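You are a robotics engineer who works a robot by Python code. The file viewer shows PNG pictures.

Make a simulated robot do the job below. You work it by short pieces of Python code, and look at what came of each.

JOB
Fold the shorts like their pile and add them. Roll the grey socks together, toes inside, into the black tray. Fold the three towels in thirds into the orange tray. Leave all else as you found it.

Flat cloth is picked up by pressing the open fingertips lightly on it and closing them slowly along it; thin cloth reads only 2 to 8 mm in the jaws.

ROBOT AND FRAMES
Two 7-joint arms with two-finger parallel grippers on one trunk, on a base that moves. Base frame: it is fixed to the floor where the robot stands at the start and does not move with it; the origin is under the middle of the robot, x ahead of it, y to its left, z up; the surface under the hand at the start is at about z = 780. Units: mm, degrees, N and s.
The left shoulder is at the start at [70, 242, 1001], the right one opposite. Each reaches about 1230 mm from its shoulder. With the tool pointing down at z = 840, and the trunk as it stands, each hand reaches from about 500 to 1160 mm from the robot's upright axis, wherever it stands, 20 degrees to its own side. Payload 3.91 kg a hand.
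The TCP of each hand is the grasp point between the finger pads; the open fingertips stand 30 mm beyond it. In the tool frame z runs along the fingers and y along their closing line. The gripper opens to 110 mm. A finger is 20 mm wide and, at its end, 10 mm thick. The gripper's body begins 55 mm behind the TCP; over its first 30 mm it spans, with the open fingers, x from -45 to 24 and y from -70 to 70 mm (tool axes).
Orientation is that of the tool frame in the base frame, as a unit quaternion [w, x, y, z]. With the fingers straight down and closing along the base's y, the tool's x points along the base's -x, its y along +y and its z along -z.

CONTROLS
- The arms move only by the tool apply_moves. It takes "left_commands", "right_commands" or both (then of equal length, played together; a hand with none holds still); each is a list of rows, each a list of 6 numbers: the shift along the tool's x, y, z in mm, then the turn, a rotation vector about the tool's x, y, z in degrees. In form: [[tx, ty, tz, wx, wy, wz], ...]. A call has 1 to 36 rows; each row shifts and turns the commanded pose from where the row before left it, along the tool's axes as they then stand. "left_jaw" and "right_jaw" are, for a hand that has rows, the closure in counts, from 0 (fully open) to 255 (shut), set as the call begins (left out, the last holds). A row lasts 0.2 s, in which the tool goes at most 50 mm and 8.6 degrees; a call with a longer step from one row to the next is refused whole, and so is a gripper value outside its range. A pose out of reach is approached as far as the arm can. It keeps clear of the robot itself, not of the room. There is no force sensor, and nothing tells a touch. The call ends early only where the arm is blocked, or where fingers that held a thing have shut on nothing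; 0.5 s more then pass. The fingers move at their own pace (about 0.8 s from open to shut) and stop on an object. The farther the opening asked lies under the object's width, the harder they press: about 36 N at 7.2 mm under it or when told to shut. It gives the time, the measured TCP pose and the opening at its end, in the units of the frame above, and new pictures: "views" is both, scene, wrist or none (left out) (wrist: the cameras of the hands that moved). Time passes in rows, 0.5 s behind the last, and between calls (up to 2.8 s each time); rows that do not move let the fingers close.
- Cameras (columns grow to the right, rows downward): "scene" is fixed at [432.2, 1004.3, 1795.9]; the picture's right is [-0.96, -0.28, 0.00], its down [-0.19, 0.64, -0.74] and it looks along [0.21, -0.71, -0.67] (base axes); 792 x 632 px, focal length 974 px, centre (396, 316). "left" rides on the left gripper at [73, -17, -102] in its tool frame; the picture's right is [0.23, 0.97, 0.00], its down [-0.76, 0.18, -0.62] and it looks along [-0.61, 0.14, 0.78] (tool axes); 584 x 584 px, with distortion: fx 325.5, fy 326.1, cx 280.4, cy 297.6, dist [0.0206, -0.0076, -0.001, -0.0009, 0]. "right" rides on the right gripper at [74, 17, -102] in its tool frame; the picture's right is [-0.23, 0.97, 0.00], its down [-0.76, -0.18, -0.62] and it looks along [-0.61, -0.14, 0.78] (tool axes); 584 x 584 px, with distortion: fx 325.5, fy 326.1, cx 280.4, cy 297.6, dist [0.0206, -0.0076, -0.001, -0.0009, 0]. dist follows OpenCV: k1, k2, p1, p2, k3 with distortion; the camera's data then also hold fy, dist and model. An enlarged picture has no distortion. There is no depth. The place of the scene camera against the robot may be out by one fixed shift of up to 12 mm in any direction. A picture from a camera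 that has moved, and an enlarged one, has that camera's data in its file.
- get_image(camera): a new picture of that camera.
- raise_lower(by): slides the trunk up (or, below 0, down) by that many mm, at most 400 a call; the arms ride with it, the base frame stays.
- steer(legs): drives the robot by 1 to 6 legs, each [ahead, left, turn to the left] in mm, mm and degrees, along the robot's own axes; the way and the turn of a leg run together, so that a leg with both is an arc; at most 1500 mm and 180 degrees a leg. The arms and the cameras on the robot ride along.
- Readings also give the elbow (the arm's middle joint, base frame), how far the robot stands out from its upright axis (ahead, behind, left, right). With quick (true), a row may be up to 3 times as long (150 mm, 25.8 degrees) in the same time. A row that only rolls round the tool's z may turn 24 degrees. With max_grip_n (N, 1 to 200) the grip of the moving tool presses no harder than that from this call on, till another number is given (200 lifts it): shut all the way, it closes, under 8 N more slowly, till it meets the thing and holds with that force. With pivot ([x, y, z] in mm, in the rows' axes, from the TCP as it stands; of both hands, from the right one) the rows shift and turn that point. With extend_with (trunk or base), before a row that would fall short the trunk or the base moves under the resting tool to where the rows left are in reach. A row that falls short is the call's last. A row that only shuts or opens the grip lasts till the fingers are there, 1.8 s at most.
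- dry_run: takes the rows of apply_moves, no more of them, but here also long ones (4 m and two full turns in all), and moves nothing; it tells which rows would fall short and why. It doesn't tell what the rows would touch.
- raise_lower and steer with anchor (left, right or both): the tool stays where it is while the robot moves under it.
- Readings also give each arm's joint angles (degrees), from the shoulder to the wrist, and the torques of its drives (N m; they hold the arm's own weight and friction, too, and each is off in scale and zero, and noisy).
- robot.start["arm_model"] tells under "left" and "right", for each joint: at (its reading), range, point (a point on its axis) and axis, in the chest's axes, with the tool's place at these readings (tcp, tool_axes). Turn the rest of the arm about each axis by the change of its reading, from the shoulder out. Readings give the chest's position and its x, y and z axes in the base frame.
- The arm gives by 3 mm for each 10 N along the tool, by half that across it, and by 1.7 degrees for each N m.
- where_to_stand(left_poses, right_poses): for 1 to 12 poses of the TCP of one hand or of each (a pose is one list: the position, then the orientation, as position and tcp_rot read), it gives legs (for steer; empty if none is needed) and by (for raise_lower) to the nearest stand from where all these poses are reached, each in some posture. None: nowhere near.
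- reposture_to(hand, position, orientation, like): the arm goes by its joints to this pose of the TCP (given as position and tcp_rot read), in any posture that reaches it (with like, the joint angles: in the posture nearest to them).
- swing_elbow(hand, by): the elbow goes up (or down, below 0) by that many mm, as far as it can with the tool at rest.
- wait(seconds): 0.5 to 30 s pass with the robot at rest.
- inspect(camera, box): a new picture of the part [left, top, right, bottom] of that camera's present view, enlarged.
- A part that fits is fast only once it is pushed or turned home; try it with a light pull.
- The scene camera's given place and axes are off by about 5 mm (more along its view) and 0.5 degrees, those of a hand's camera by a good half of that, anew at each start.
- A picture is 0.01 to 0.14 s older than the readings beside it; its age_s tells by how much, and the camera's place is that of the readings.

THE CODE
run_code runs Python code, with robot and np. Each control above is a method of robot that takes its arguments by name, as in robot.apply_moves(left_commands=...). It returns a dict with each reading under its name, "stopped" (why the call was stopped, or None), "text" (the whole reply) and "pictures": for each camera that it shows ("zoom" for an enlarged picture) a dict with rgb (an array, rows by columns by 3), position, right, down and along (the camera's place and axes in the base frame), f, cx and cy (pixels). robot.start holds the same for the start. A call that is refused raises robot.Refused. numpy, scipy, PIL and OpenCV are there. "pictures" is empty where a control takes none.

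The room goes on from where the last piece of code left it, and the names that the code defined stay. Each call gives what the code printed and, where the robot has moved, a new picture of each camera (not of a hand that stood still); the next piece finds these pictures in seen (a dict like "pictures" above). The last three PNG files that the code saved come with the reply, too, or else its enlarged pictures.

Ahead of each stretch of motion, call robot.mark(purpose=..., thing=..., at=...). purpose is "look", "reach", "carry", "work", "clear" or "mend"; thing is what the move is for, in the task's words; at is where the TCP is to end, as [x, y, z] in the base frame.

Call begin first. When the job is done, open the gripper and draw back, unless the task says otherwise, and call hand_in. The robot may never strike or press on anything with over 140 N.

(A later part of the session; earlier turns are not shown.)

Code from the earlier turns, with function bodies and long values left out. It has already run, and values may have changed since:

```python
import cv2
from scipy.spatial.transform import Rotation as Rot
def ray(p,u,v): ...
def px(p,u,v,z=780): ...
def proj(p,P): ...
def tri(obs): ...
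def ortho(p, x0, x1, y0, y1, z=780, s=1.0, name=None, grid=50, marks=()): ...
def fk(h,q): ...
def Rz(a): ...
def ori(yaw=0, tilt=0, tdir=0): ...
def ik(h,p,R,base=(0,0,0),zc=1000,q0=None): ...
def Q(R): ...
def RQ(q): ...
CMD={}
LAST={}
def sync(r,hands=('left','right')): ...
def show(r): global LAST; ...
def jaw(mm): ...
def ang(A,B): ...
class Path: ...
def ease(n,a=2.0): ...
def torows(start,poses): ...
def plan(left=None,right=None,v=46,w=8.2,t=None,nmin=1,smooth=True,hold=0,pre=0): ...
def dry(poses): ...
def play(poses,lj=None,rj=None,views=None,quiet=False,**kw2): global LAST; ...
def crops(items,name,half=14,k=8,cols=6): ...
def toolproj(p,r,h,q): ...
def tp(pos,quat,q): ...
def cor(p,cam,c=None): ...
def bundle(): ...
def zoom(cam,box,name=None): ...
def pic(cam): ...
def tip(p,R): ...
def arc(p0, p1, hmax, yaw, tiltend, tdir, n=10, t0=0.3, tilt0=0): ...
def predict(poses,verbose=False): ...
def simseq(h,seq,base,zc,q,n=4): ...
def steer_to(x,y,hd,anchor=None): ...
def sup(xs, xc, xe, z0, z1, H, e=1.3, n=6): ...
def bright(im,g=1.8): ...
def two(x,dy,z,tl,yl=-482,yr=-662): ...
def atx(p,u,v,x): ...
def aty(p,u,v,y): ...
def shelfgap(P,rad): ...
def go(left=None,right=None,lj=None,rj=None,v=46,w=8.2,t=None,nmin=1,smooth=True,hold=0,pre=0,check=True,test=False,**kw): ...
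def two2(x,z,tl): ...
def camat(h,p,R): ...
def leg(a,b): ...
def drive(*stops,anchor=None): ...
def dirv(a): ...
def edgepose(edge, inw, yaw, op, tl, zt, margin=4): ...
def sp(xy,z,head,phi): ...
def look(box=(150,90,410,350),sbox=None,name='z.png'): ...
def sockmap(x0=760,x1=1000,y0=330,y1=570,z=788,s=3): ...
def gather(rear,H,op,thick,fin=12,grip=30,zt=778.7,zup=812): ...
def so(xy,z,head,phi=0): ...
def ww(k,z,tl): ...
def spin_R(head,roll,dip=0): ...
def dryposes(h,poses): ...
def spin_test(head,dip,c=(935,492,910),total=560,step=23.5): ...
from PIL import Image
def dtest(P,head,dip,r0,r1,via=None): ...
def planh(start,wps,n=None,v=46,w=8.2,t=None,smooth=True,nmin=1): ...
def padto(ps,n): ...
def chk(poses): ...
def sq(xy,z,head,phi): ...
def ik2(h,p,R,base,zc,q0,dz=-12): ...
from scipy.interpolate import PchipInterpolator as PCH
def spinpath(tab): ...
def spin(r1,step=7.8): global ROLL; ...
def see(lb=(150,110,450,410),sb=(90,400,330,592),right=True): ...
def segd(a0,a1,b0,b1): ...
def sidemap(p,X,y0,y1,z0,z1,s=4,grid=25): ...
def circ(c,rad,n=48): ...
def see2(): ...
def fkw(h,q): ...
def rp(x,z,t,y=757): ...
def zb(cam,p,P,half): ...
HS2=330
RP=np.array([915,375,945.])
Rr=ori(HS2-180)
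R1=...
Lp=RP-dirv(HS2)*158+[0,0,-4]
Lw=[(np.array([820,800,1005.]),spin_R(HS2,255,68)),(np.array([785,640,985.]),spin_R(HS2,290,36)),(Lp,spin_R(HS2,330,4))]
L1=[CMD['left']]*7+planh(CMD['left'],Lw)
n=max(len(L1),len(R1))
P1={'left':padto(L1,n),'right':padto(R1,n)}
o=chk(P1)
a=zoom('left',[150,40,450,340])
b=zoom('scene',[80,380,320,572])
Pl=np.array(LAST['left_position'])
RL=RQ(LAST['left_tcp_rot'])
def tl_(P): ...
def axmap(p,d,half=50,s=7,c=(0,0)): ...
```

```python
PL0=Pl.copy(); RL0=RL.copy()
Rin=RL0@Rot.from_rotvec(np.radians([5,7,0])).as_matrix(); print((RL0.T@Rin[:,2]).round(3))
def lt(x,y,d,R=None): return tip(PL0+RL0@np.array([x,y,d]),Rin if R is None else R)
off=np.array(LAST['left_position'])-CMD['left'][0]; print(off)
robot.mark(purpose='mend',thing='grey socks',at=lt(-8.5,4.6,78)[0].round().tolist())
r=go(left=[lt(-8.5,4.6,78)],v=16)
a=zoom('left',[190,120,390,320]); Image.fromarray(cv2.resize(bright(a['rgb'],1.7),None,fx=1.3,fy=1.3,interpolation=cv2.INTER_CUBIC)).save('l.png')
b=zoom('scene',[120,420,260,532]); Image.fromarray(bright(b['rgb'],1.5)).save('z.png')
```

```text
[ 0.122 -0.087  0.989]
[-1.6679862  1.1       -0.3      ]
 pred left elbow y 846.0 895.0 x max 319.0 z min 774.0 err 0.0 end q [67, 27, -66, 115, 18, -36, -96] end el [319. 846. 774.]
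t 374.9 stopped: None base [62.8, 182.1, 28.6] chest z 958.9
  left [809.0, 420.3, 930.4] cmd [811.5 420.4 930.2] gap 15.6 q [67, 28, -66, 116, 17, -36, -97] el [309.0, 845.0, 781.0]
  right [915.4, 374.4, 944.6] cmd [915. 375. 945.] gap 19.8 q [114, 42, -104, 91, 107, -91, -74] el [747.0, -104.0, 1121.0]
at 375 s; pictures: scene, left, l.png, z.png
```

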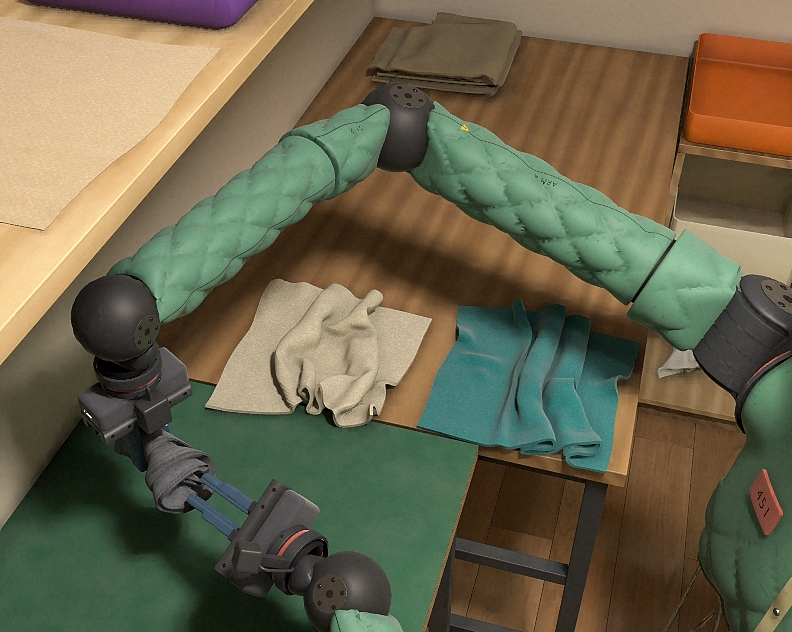

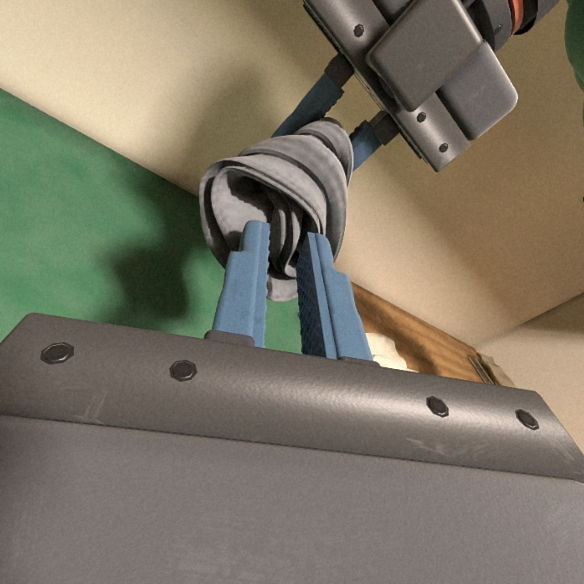

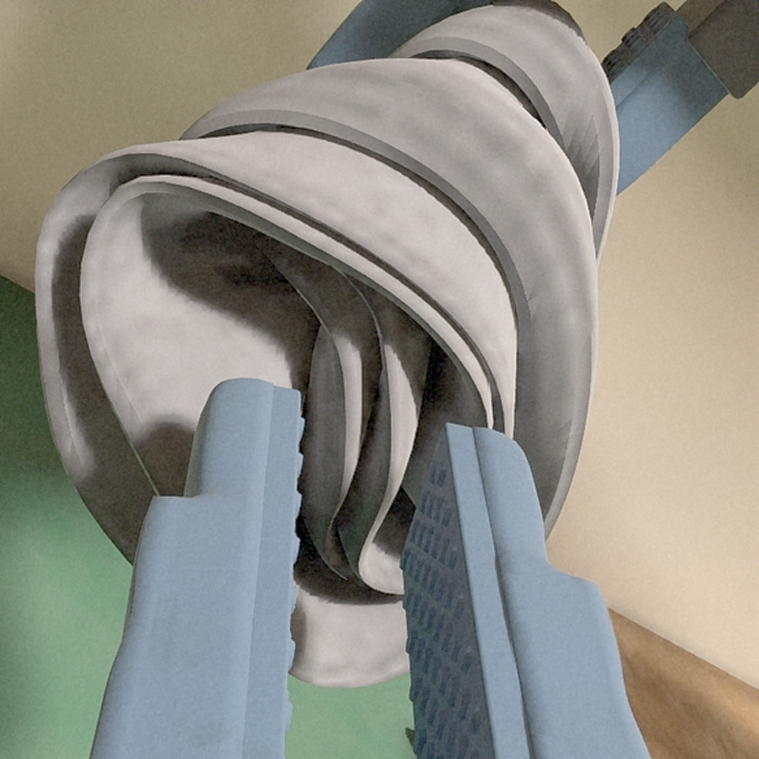

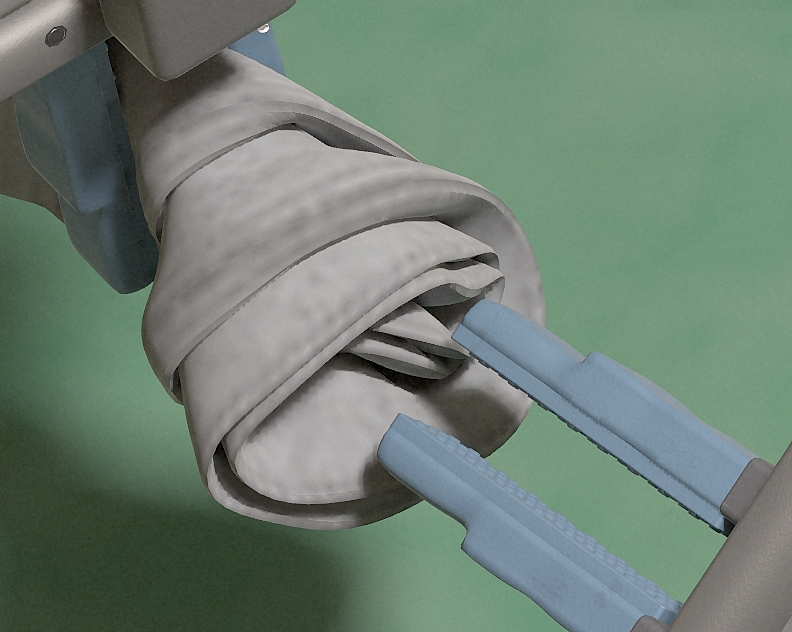

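```python
r=go(left=[lt(-11,2.8,83),lt(-10,3.0,93)],v=5,check=False)
def see3():
    a=zoom('left',[190,130,390,330]); b=zoom('scene',[120,420,260,532])
    Image.fromarray(np.hstack([bright(a['rgb'],1.7),cv2.resize(bright(b['rgb'],1.5),(732,584))])).save('z.png')
see3()
```

```text
t 376.1 stopped: None base [62.8, 182.0, 28.6] chest z 958.9
  left [822.2, 413.9, 927.1] cmd [824.6 413.5 927. ] gap 15.6 q [67, 26, -66, 114, 17, -35, -97] el [319.0, 836.0, 780.0]
  right [915.5, 374.3, 944.5] cmd [915. 375. 945.] gap 19.8 q [114, 42, -104, 91, 107, -91, -74] el [747.0, -104.0, 1121.0]
at 376 s; pictures: scene, left, z.png
```

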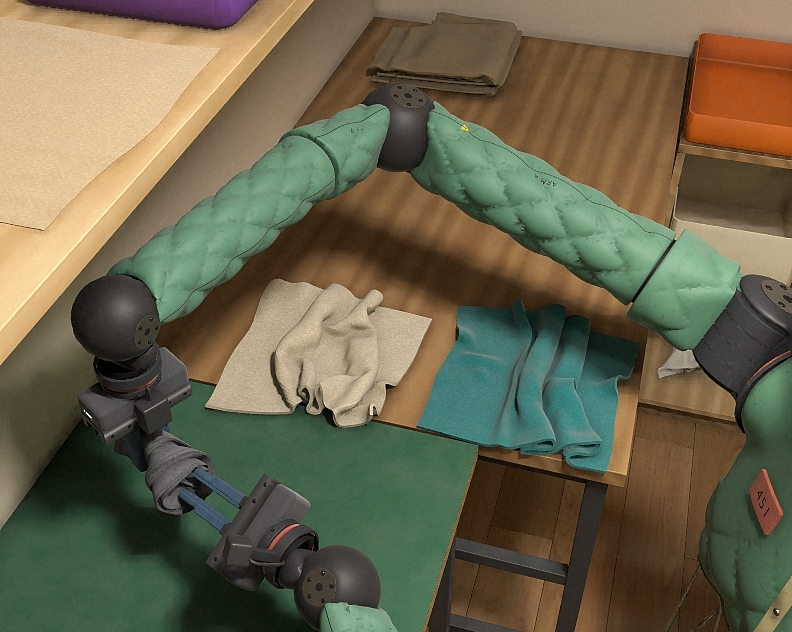

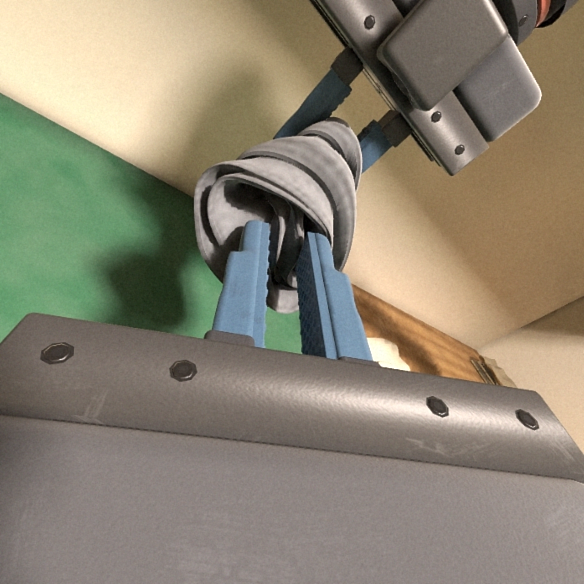

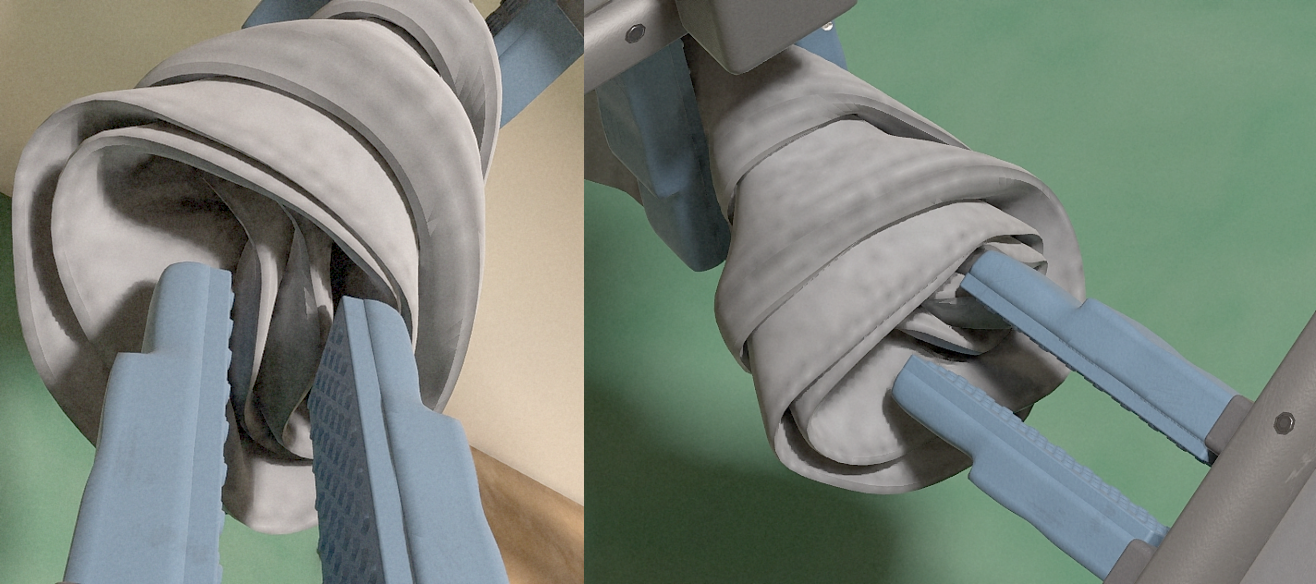

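```python
r=go(left=[lt(-9,7.5,91),lt(-7,7.5,99)],v=4,check=False); see3()
```

```text
t 377.9 stopped: None base [62.8, 182.0, 28.6] chest z 958.9
  left [826.7, 408.6, 931.7] cmd [828.9 408.2 931.4] gap 15.6 q [68, 26, -66, 113, 17, -36, -97] el [326.0, 833.0, 783.0]
  right [915.5, 374.4, 944.6] cmd [915. 375. 945.] gap 19.8 q [114, 42, -104, 91, 107, -91, -74] el [747.0, -104.0, 1121.0]
at 378 s; pictures: scene, left, z.png
```

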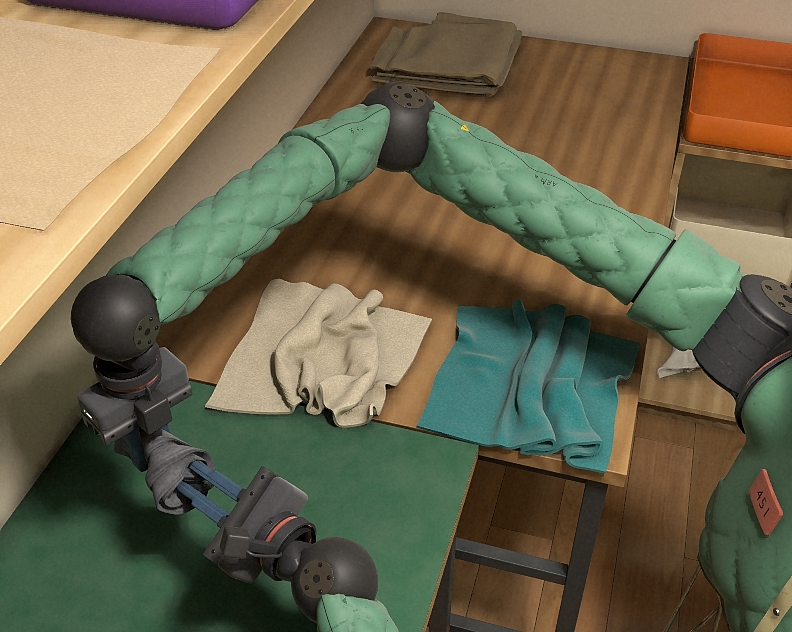

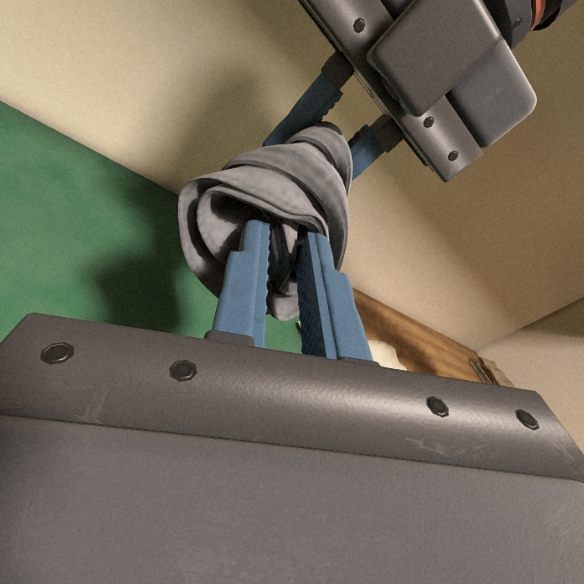

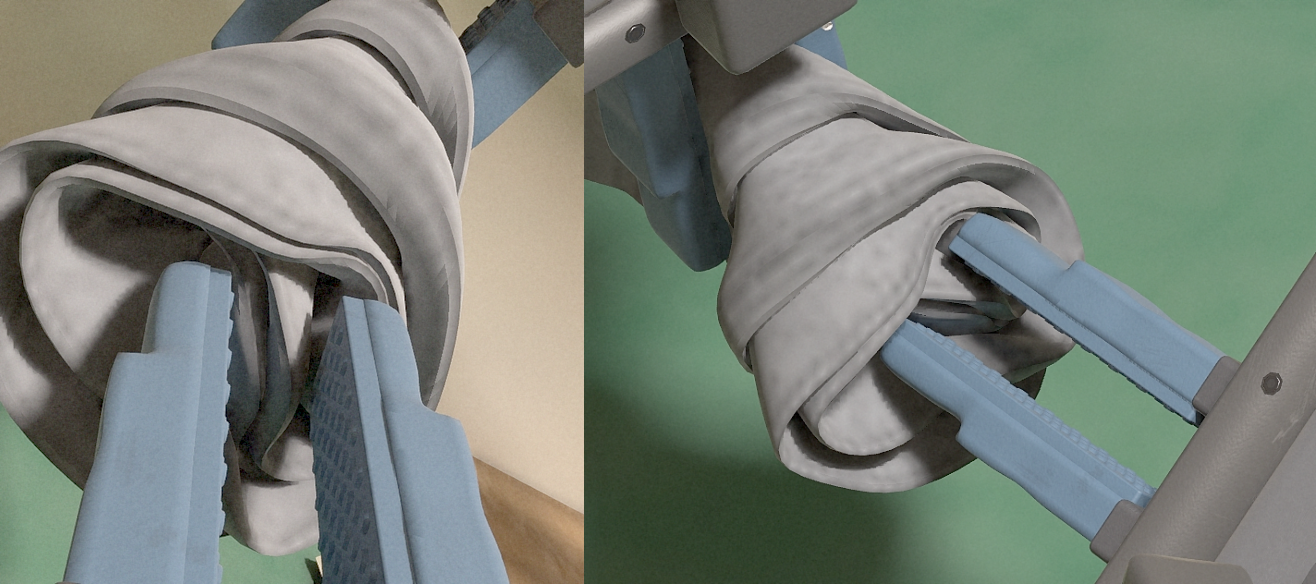

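```python
r=go(left=[lt(-9,3.5,101),lt(-7.5,1.0,114)],v=5,check=False); see3()
```

```text
t 379.3 stopped: None base [62.8, 182.0, 28.6] chest z 954.9
  left [841.6, 405.7, 925.9] cmd [844.2 405.5 926.6] gap 15.6 q [68, 24, -66, 111, 17, -35, -98] el [335.0, 824.0, 777.0]
  right [915.6, 374.3, 944.6] cmd [915. 375. 945.] gap 19.8 q [114, 42, -104, 91, 107, -91, -74] el [746.0, -104.0, 1119.0]
at 380 s; pictures: scene, left, z.png
```

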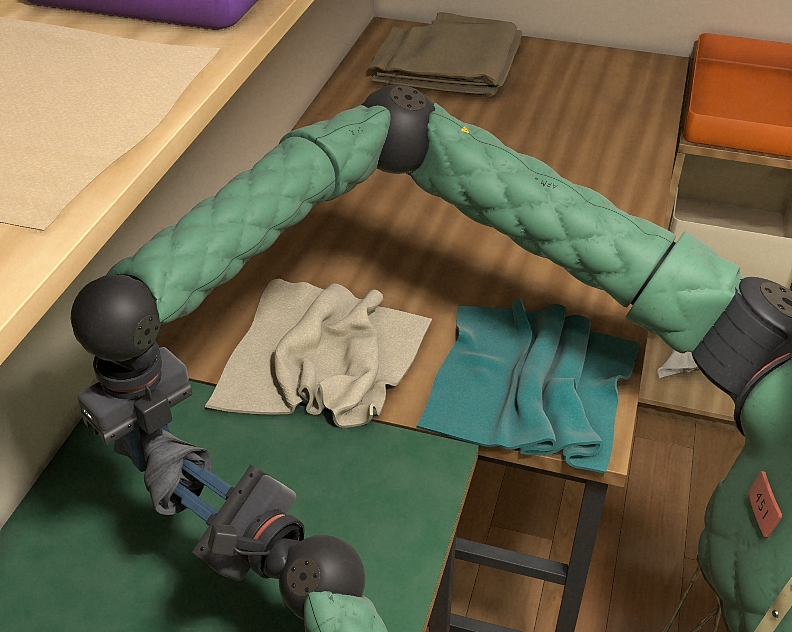

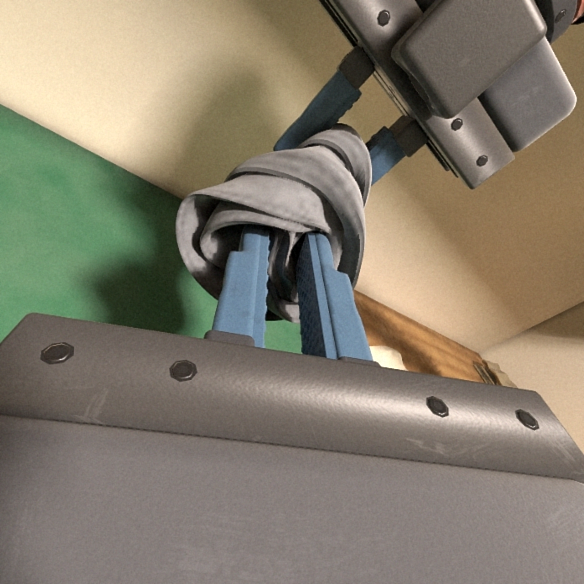

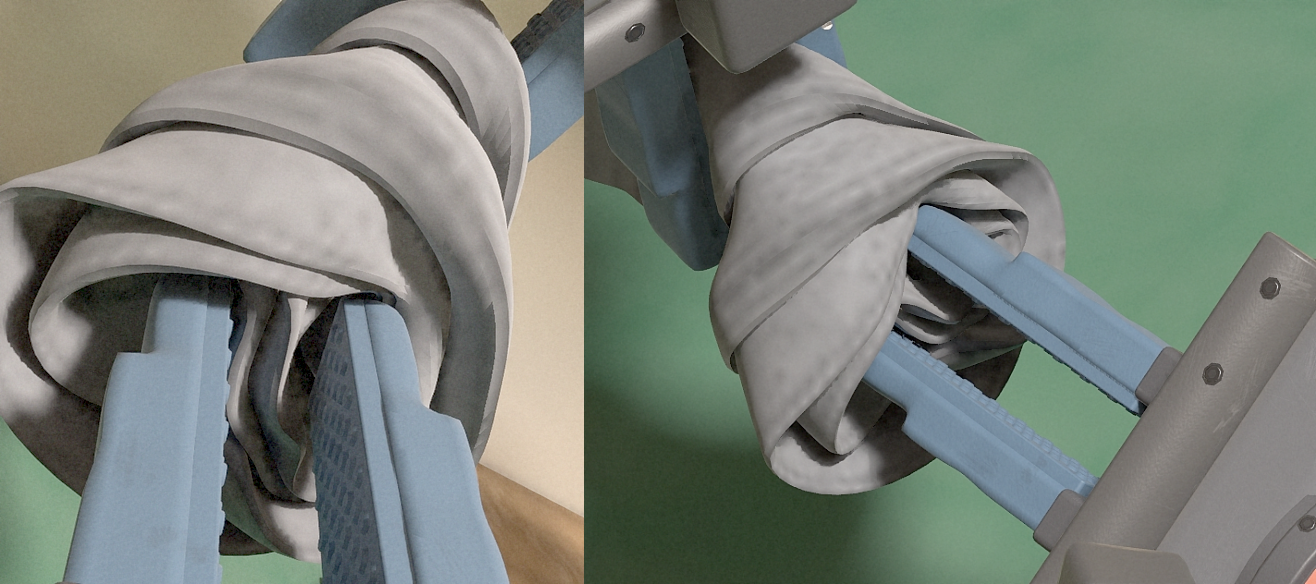

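```python
r=go(left=[lt(-14,-7,111)],v=4,check=False); see3()
```

```text
t 384.0 stopped: None base [62.8, 182.0, 28.6] chest z 955.0
  left [840.7, 411.0, 917.5] cmd [842.9 410.5 917.2] gap 15.6 q [67, 25, -66, 111, 17, -34, -98] el [329.0, 827.0, 772.0]
  right [915.4, 374.4, 944.4] cmd [915. 375. 945.] gap 19.8 q [114, 42, -104, 91, 107, -91, -74] el [746.0, -104.0, 1119.0]
at 384 s; pictures: scene, left, z.png
```

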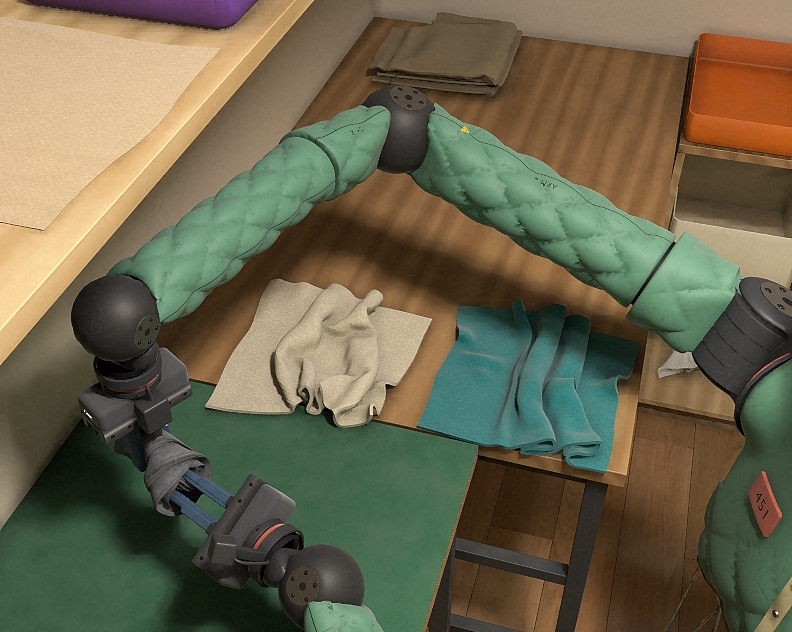

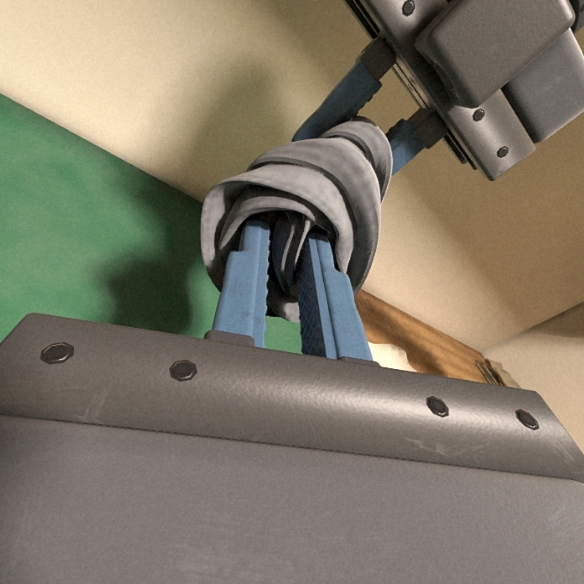

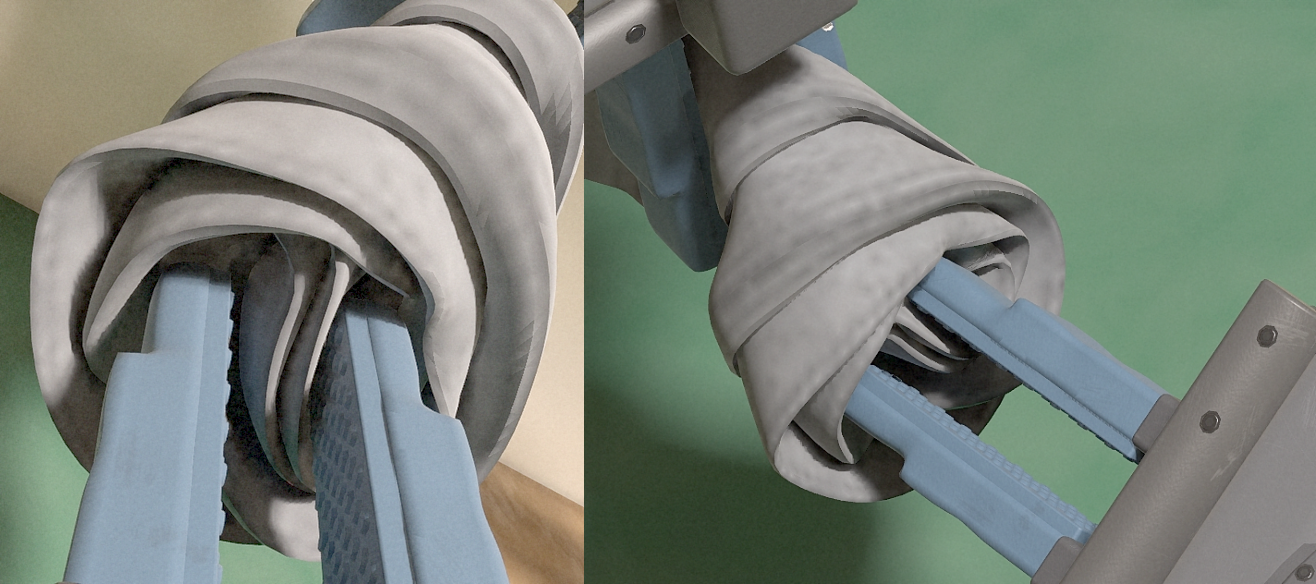

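```python
r=go(left=[lt(-17,-8,99)],v=4,check=False); see3()
```

```text
t 386.5 stopped: None base [62.8, 182.0, 28.6] chest z 955.0
  left [829.5, 416.4, 914.8] cmd [832.  416.1 915. ] gap 15.6 q [66, 26, -66, 113, 17, -34, -97] el [320.0, 834.0, 770.0]
  right [915.5, 374.3, 944.5] cmd [915. 375. 945.] gap 19.8 q [114, 42, -104, 91, 107, -91, -74] el [746.0, -104.0, 1119.0]
at 387 s; pictures: scene, left, z.png
```

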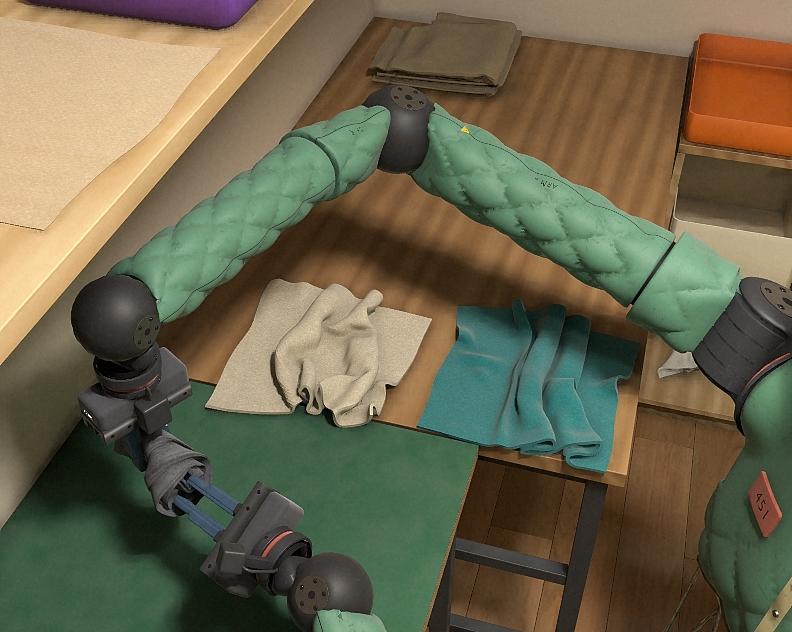

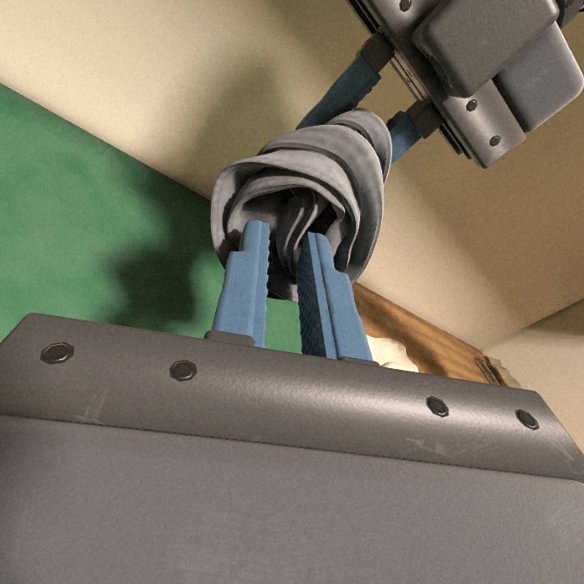

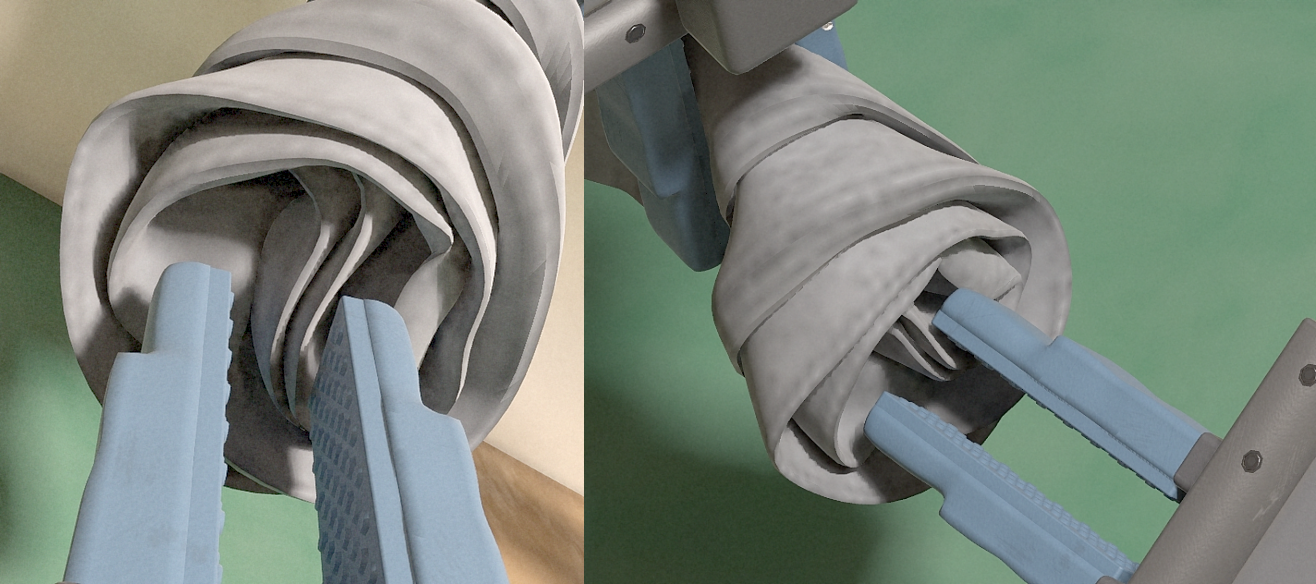

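```python
r=go(left=[lt(-13,-6.5,104),lt(-10,-5,117)],lj=12.3,v=5,check=False); see3()
```

```text
t 388.0 stopped: None base [62.8, 182.0, 28.6] chest z 955.0
  left [845.7, 408.1, 921.1] cmd [848.5 407.6 921.2] gap 11.7 q [68, 24, -67, 111, 17, -34, -97] el [335.0, 825.0, 777.0]
  right [915.6, 374.3, 944.6] cmd [915. 375. 945.] gap 19.8 q [114, 42, -104, 91, 107, -91, -74] el [746.0, -104.0, 1119.0]
at 388 s; pictures: scene, left, z.png
```

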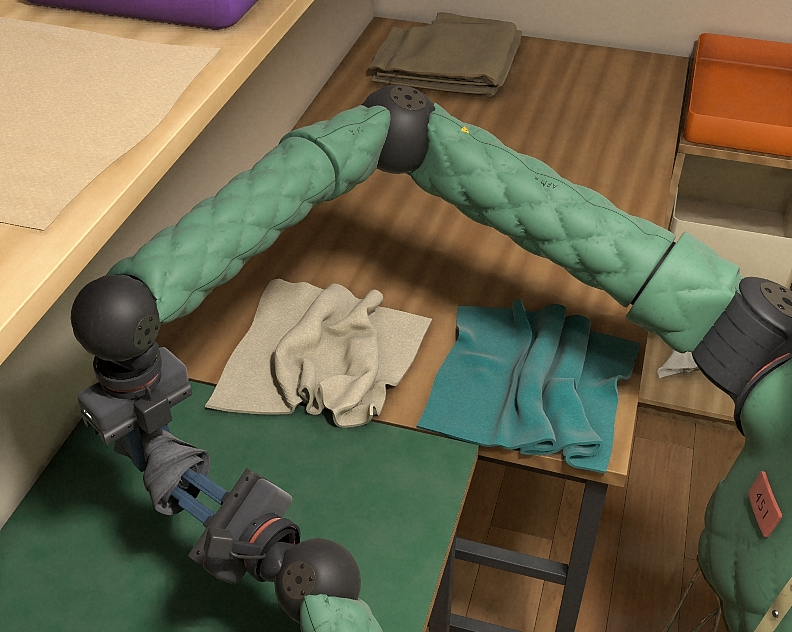

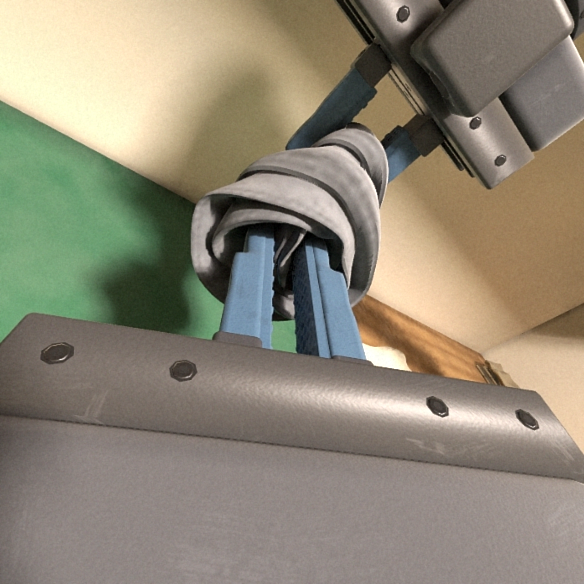

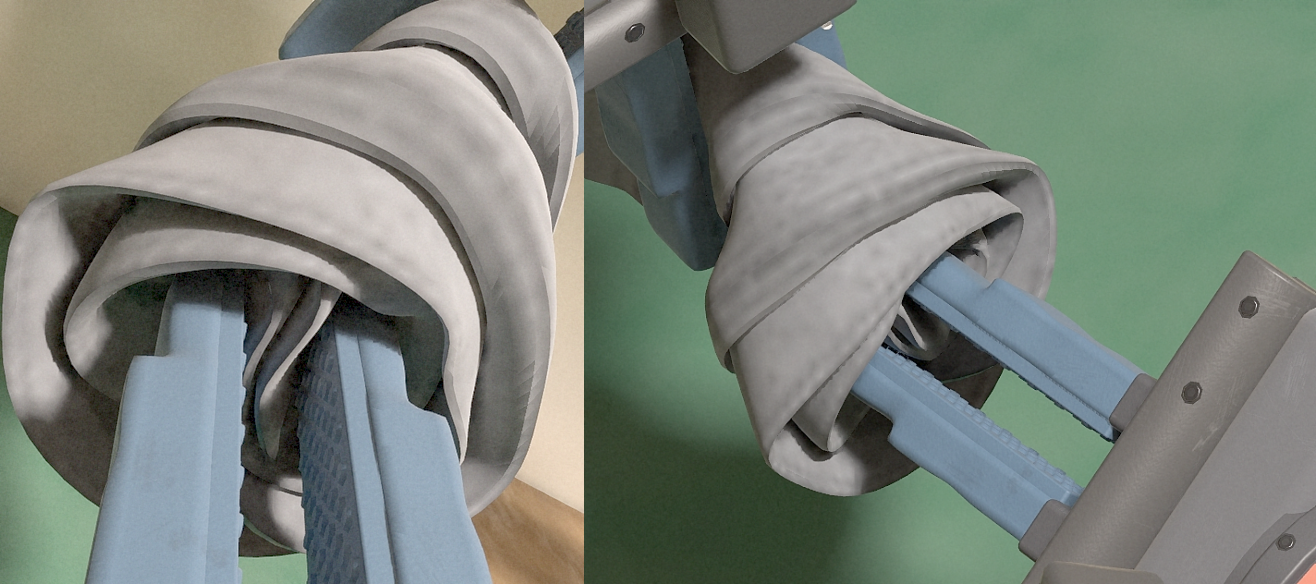

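```python
r=go(left=[CMD['left']],lj=0,nmin=3,check=False,max_grip_n=30); see3()
```

```text
t 389.2 stopped: None base [62.8, 182.0, 28.6] chest z 955.0
  left [845.6, 408.2, 920.6] cmd [848.5 407.6 921.2] gap 3.5 q [68, 24, -67, 111, 17, -34, -98] el [334.0, 824.0, 776.0]
  right [915.6, 374.3, 944.5] cmd [915. 375. 945.] gap 19.8 q [114, 42, -104, 91, 107, -91, -74] el [746.0, -104.0, 1119.0]
at 389 s; pictures: scene, left, z.png
```

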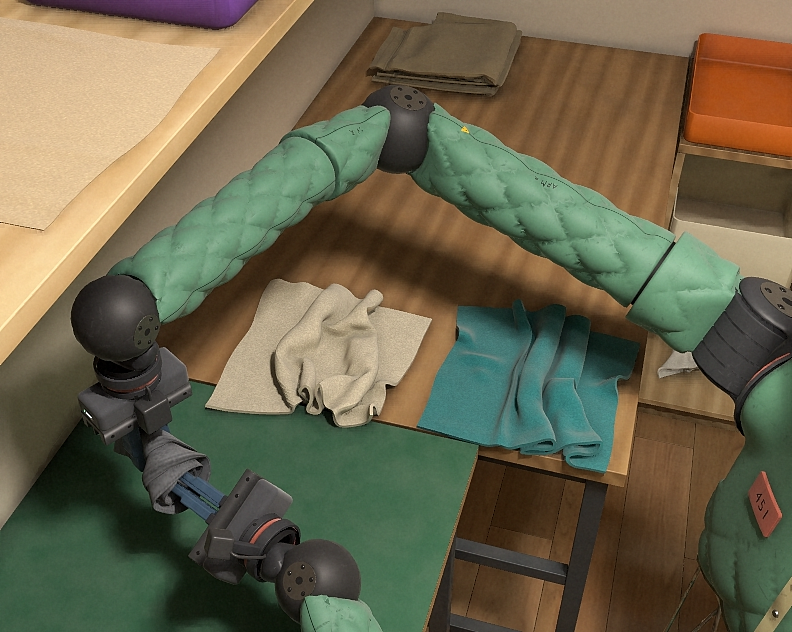

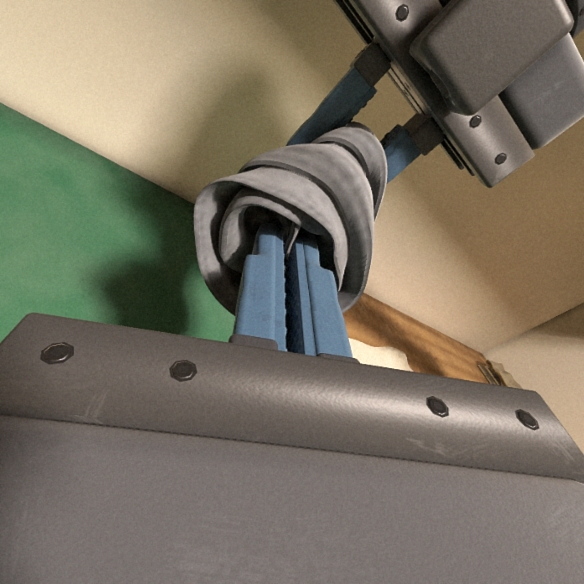

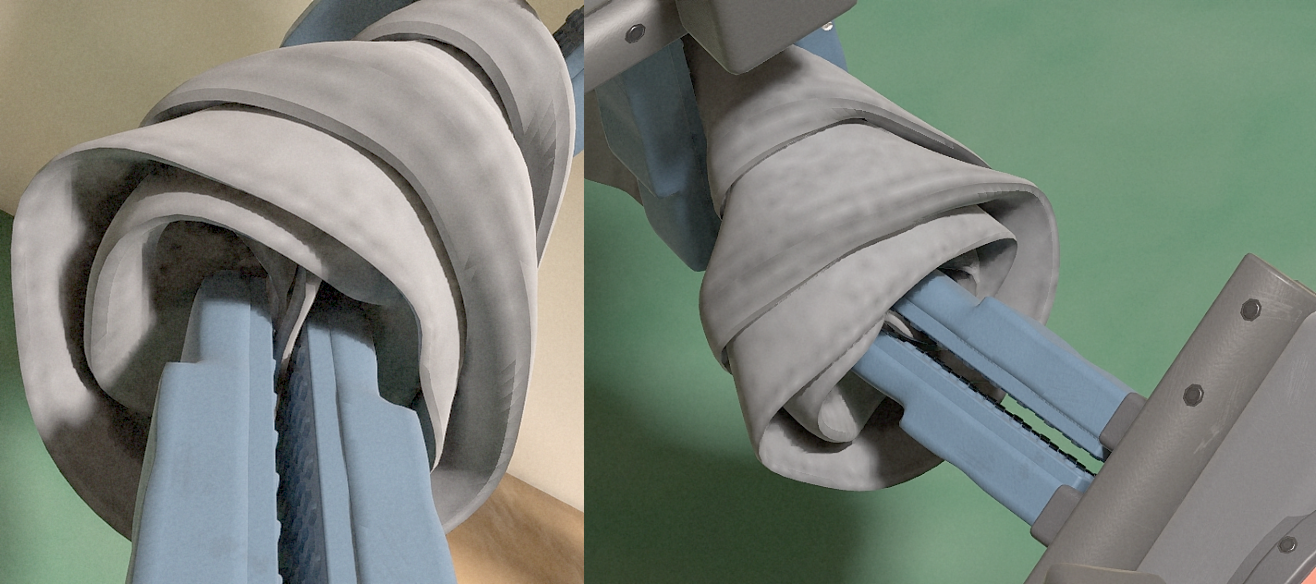

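```python
def headdip(R):
    z=R[:,2]; h=np.degrees(np.arctan2(z[1],z[0]))%360; d=np.degrees(np.arcsin(-z[2])); M=spin_R(h,0,d).T@R
    return h,d,np.degrees(np.arctan2(M[1,0],M[0,0]))%360
h0,d0,r0=headdip(CMD['left'][1]); print(h0,d0,r0); ROLL=r0
P0=CMD['left'][0]
TAB=[(0,850,440,1200,314,2),(110,848,430,1130,322,2),(220,848,418,1020,329,0),(r0,*P0,h0,d0)]
SP=spinpath(TAB)
L1=[CMD['left']]*4+[SP(r0-r0*u) for u in ease(44)]
R1=planh(CMD['right'],[(RP+dirv(330)*35+[0,0,25],Rr),(np.array([975,270,1000.]),ori(135))],nmin=10); R1=[CMD['right']]*2+R1
P1={'left':L1,'right':padto(R1,len(L1))}
o=chk(P1); print(o['left'][::5].round().astype(int))
print(dryposes('left',L1[4::2]+[L1[-1]]))
```

```text
337.5703716985803 0.700592736709519 330.2353021688697
left 48 rows max 8.5 7.9
right 48 rows max 19.5 2.7
 pred left elbow y 464.0 825.0 x max 522.0 z min 645.0 err 0.0 end q [63, -22, -1, 94, 53, -87, 158] end el [522. 478. 757.]
 pred right elbow y -162.0 -98.0 x max 754.0 z min 1108.0 err 0.0 end q [118, 48, -106, 86, 108, -97, -70] end el [ 733. -162. 1117.]
every row is in reach
[[345 825 769   0  68  24 -67 110  17 -34 -97]
 [346 820 759   0  66  23 -65 110  20 -34 -93]
 [355 784 711   0  60  19 -53 109  34 -37 -74]
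 [376 730 670   0  55  12 -42 108  45 -44 -52]
 [406 661 646   0  53   3 -31 106  49 -54 -25]
 [442 591 651   0  53  -5 -21 104  50 -65   7]
 [476 524 674   0  54 -14 -13 102  49 -75  40]
 [501 464 705   0  57 -22  -4 100  47 -83  73]
 [512 471 730   0  60 -22  -3  97  49 -85 112]
 [521 477 753   0  63 -22  -1  95  52 -87 151]]
every row is in reach
at 389 s; pictures: scene
```

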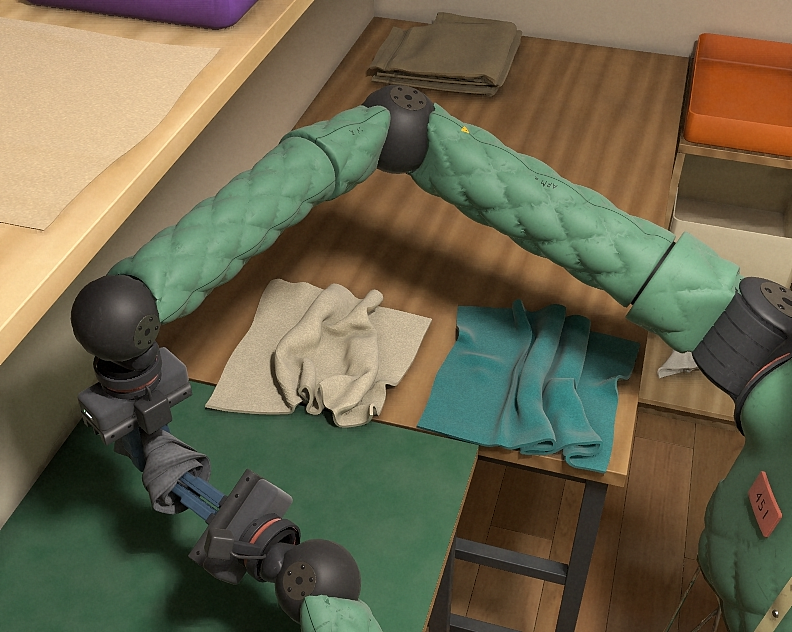

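```python
def predq(h,poses,q):
    base=LAST['robot x, y, heading']; zc=LAST['chest position'][2]; E=[]
    for p,R in poses:
        q,e,el=ik(h,p,R,base,zc,q); E.append(np.r_[el,e,q])
    return np.array(E)
qs,e,el=ik2('left',*CMD['left'],LAST['robot x, y, heading'],955,LAST['left_joint angles'],dz=-15); print(qs.round(),el.round())
TAB=[(0,865,450,1200,305,4),(110,865,445,1160,303,6),(200,862,438,1090,303,10),(270,856,425,1005,312,14),(r0,*P0,h0,d0)]
SP=spinpath(TAB)
for n in range(44,70):
    L1=[SP(r0-r0*u) for u in ease(n)]
    if np.linalg.norm(np.array(torows(CMD['left'],L1))[:,3:],axis=1).max()<8.4: break
E=predq('left',L1,qs); print(n); print(E[::4].round().astype(int))
```

```text
[ 89.  27. -92. 110.  -3. -31. -58.] [348. 860. 940.]
47
[[ 347  862  944    0   89   28  -92  110   -1  -30  -57]
 [ 331  859 1056    0  103   28 -102  104   26   -8  -45]
 [ 320  810 1187    0  120   24 -119   99   43   13  -21]
 [ 314  770 1246    0  127   20 -128   95   51   26    5]
 [ 310  739 1281    0  132   17 -133   92   57   36   33]
 [ 305  713 1307    0  135   14 -137   90   63   41   61]
 [ 300  690 1327    0  138   12 -141   89   68   44   90]
 [ 296  670 1343    0  140   10 -143   88   71   48  119]
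 [ 293  653 1355    0  142    9 -146   88   74   50  149]
 [ 286  652 1360   22  143    9 -146   90   80   50  171]
 [ 283  809 1229   89  126   26 -114   99   90   15  171]
 [ 359  844 1024    0   97   25  -72   87  136  -32  137]]
at 389 s; pictures: none, as the robot has not moved
```

```python
def path_u(tab):
    tab=np.array(tab,float); f=PCH(tab[:,0],tab[:,1:])
    return lambda u:(f(u)[:3].copy(),spin_R(f(u)[3],f(u)[5],f(u)[4]))
def rows_for(fn,h,w=8.4,v=46,nmin=3):
    for n in range(nmin,150):
        ps=[fn(u) for u in ease(n)]; r_=np.array(torows(CMD[h],ps))
        if np.linalg.norm(r_[:,3:],axis=1).max()<w and np.linalg.norm(r_[:,:3],axis=1).max()<v: return ps
fn=path_u([(0,*P0,h0,d0,r0),(.16,835,420,975,312,36,305),(.4,810,435,1060,305,42,220),(.7,770,445,1150,303,36,115),(1,750,450,1195,303,28,12)])
L1=rows_for(fn,'left'); print(len(L1))
for q_ in (np.array(LAST['left_joint angles']),qs):
    E=predq('left',L1,q_); print(E[::4].round().astype(int))
```

```text
49
[[ 345  832  785    0   69   24  -68  110   21  -34  -98]
 [ 347  861  949    0   89   28  -81  103   79  -35 -125]
 [ 360  850  979    0   92   26  -78   98   99  -49 -128]
 [ 358  847 1009    0   96   26  -78   96  106  -54 -107]
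 [ 351  846 1046    0  100   26  -81   95  112  -56  -77]
 [ 338  846 1081    0  105   27  -83   94  118  -56  -48]
 [ 320  848 1113    0  109   28  -86   94  123  -54  -20]
 [ 299  849 1144    0  113   29  -90   95  130  -51    6]
 [ 278  847 1175    0  118   30  -94   95  137  -48   32]
 [ 258  841 1206    0  123   30  -99   96  145  -44   57]
 [ 238  832 1236    0  128   31 -105   96  153  -41   80]
 [ 221  821 1262    0  132   30 -110   97  163  -39  102]
 [ 219  828 1255    0  131   31 -108   97  163  -38  124]]
[[ 346  862  955    0   91   28  -93  110    0  -30  -58]
 [ 324  782 1220    0  124   20 -124  103   29    1  -50]
 [ 314  668 1331    0  138    9 -141   98   34   23  -30]
 [ 301  623 1364    0  144    6 -146   96   37   33   -4]
 [ 285  620 1376    0  146    6 -146   95   32   37   34]
 [ 268  619 1386    0  148    7 -146   94   30   40   67]
 [ 250  621 1396    0  149    8 -146   94   31   42   97]
 [ 231  625 1403    0  151    9 -146   95   33   44  126]
 [ 214  629 1409    0  153   11 -146   95   35   44  155]
 [ 201  643 1409   36  153   12 -146   99   45   42  171]
 [ 181  651 1412  102  155   14 -146  108   72   32  171]
 [ 249  854 1194    0  121   32  -96   97  145  -43  116]
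 [ 236  849 1213    0  124   33 -100   97  151  -40  133]]
at 389 s; pictures: none, as the robot has not moved
```

```python
fn=path_u([(0,*P0,h0,d0,r0),(.16,835,420,975,314,36,305),(.4,810,435,1060,310,42,220),(.7,770,445,1150,310,36,110),(1,750,450,1195,310,26,0)])
L1=[CMD['left']]*3+rows_for(fn,'left')
R1=planh(CMD['right'],[(RP+dirv(330)*35+[0,0,20],Rr),(np.array([960,275,990.]),ori(132))],nmin=9); R1=[CMD['right']]*2+R1
P1={'left':L1,'right':padto(R1,len(L1))}
E=predq('left',L1,np.array(LAST['left_joint angles'])); print(E[::5].round().astype(int)); tx=dry(P1); print(tx); t2=dryposes('left',L1[3::2]); print(t2)
if 'every row' in tx and 'every row' in t2 and E[:,2].min()>760:
    robot.mark(purpose='mend',thing='grey socks',at=[750,450,1195])
    r=play({h:P1[h][:22] for h in P1},rj=70)
    print(r['left_elbow'])
```

```text
[[ 345  825  769    0   68   24  -67  110   17  -34  -97]
 [ 344  860  890    0   82   28  -77  107   47  -31 -106]
 [ 359  851  974    0   92   26  -78   99   94  -47 -127]
 [ 357  848 1011    0   96   26  -79   97  102  -53 -101]
 [ 346  848 1054    0  101   26  -81   96  108  -55  -62]
 [ 327  849 1096    0  107   28  -84   96  114  -54  -24]
 [ 302  852 1135    0  112   29  -88   97  120  -50   13]
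 [ 273  850 1174    0  118   31  -93   98  128  -45   49]
 [ 247  843 1213    0  124   31 -100   98  137  -40   82]
 [ 221  832 1249    0  130   32 -106   99  149  -34  113]
 [ 201  819 1276    0  135   31 -113  100  162  -30  139]]
every row is in reach
every row is in reach
t 394.7 stopped: None base [62.8, 182.0, 28.6] chest z 955.5
  left [810.1, 434.3, 1054.4] cmd [ 812.   434.2 1054.4] gap 3.5 q [112, 28, -94, 97, 119, -47, -59] el [312.0, 840.0, 1141.0]
  right [960.4, 274.4, 989.1] cmd [960. 275. 990.] gap 69.5 q [118, 49, -106, 89, 108, -96, -65] el [724.0, -172.0, 1126.0]
[312.0, 840.0, 1141.0]
at 395 s; pictures: scene, right, left
```

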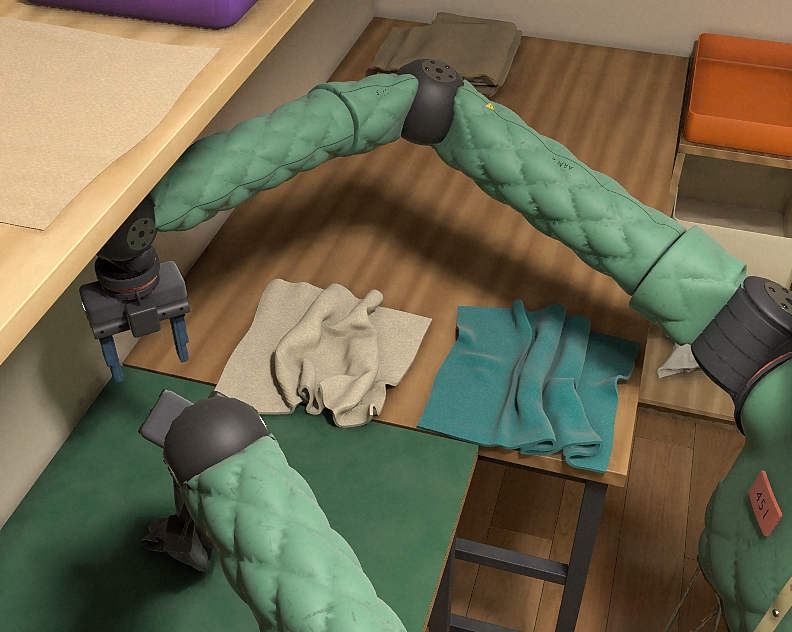

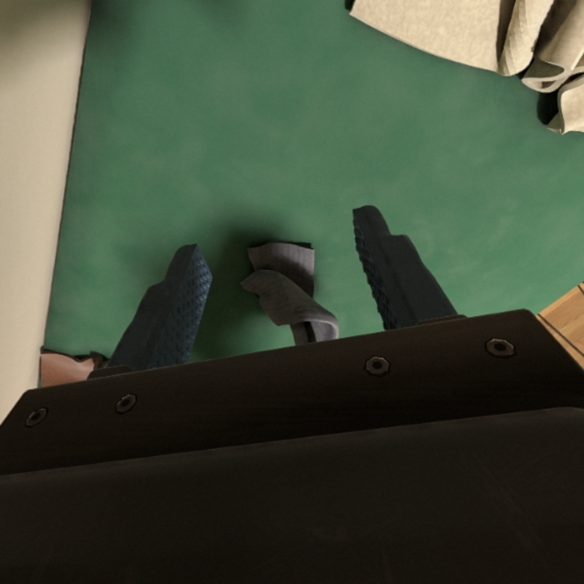

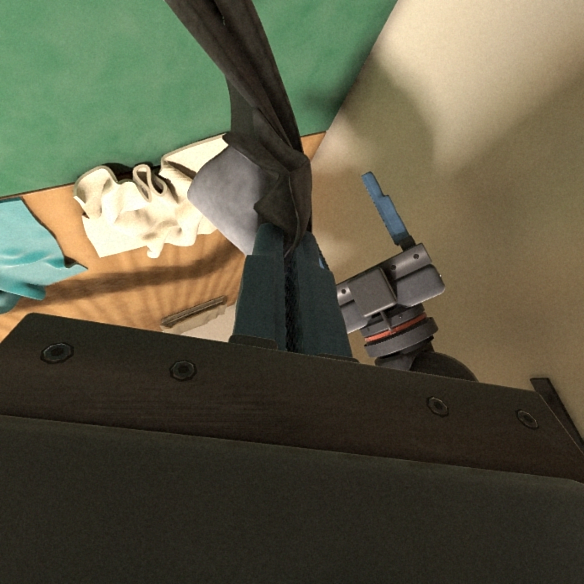

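```python
P2={'left':P1['left'][22:]}; print(dry(P2))
r=play(P2)
Image.fromarray(bright(pic('right')['rgb'],1.5)).save('r.png')
```

```text
every row is in reach
t 401.7 stopped: None base [62.8, 182.0, 28.6] chest z 955.6
  left [748.1, 450.9, 1193.7] cmd [ 750.  450. 1195.] gap 3.7 q [129, 34, -104, 102, 148, -31, 152] el [206.0, 846.0, 1243.0]
  right [960.4, 274.4, 989.0] cmd [960. 275. 990.] gap 69.5 q [118, 49, -106, 89, 108, -96, -65] el [724.0, -172.0, 1126.0]
at 402 s; pictures: scene, left, r.png
```

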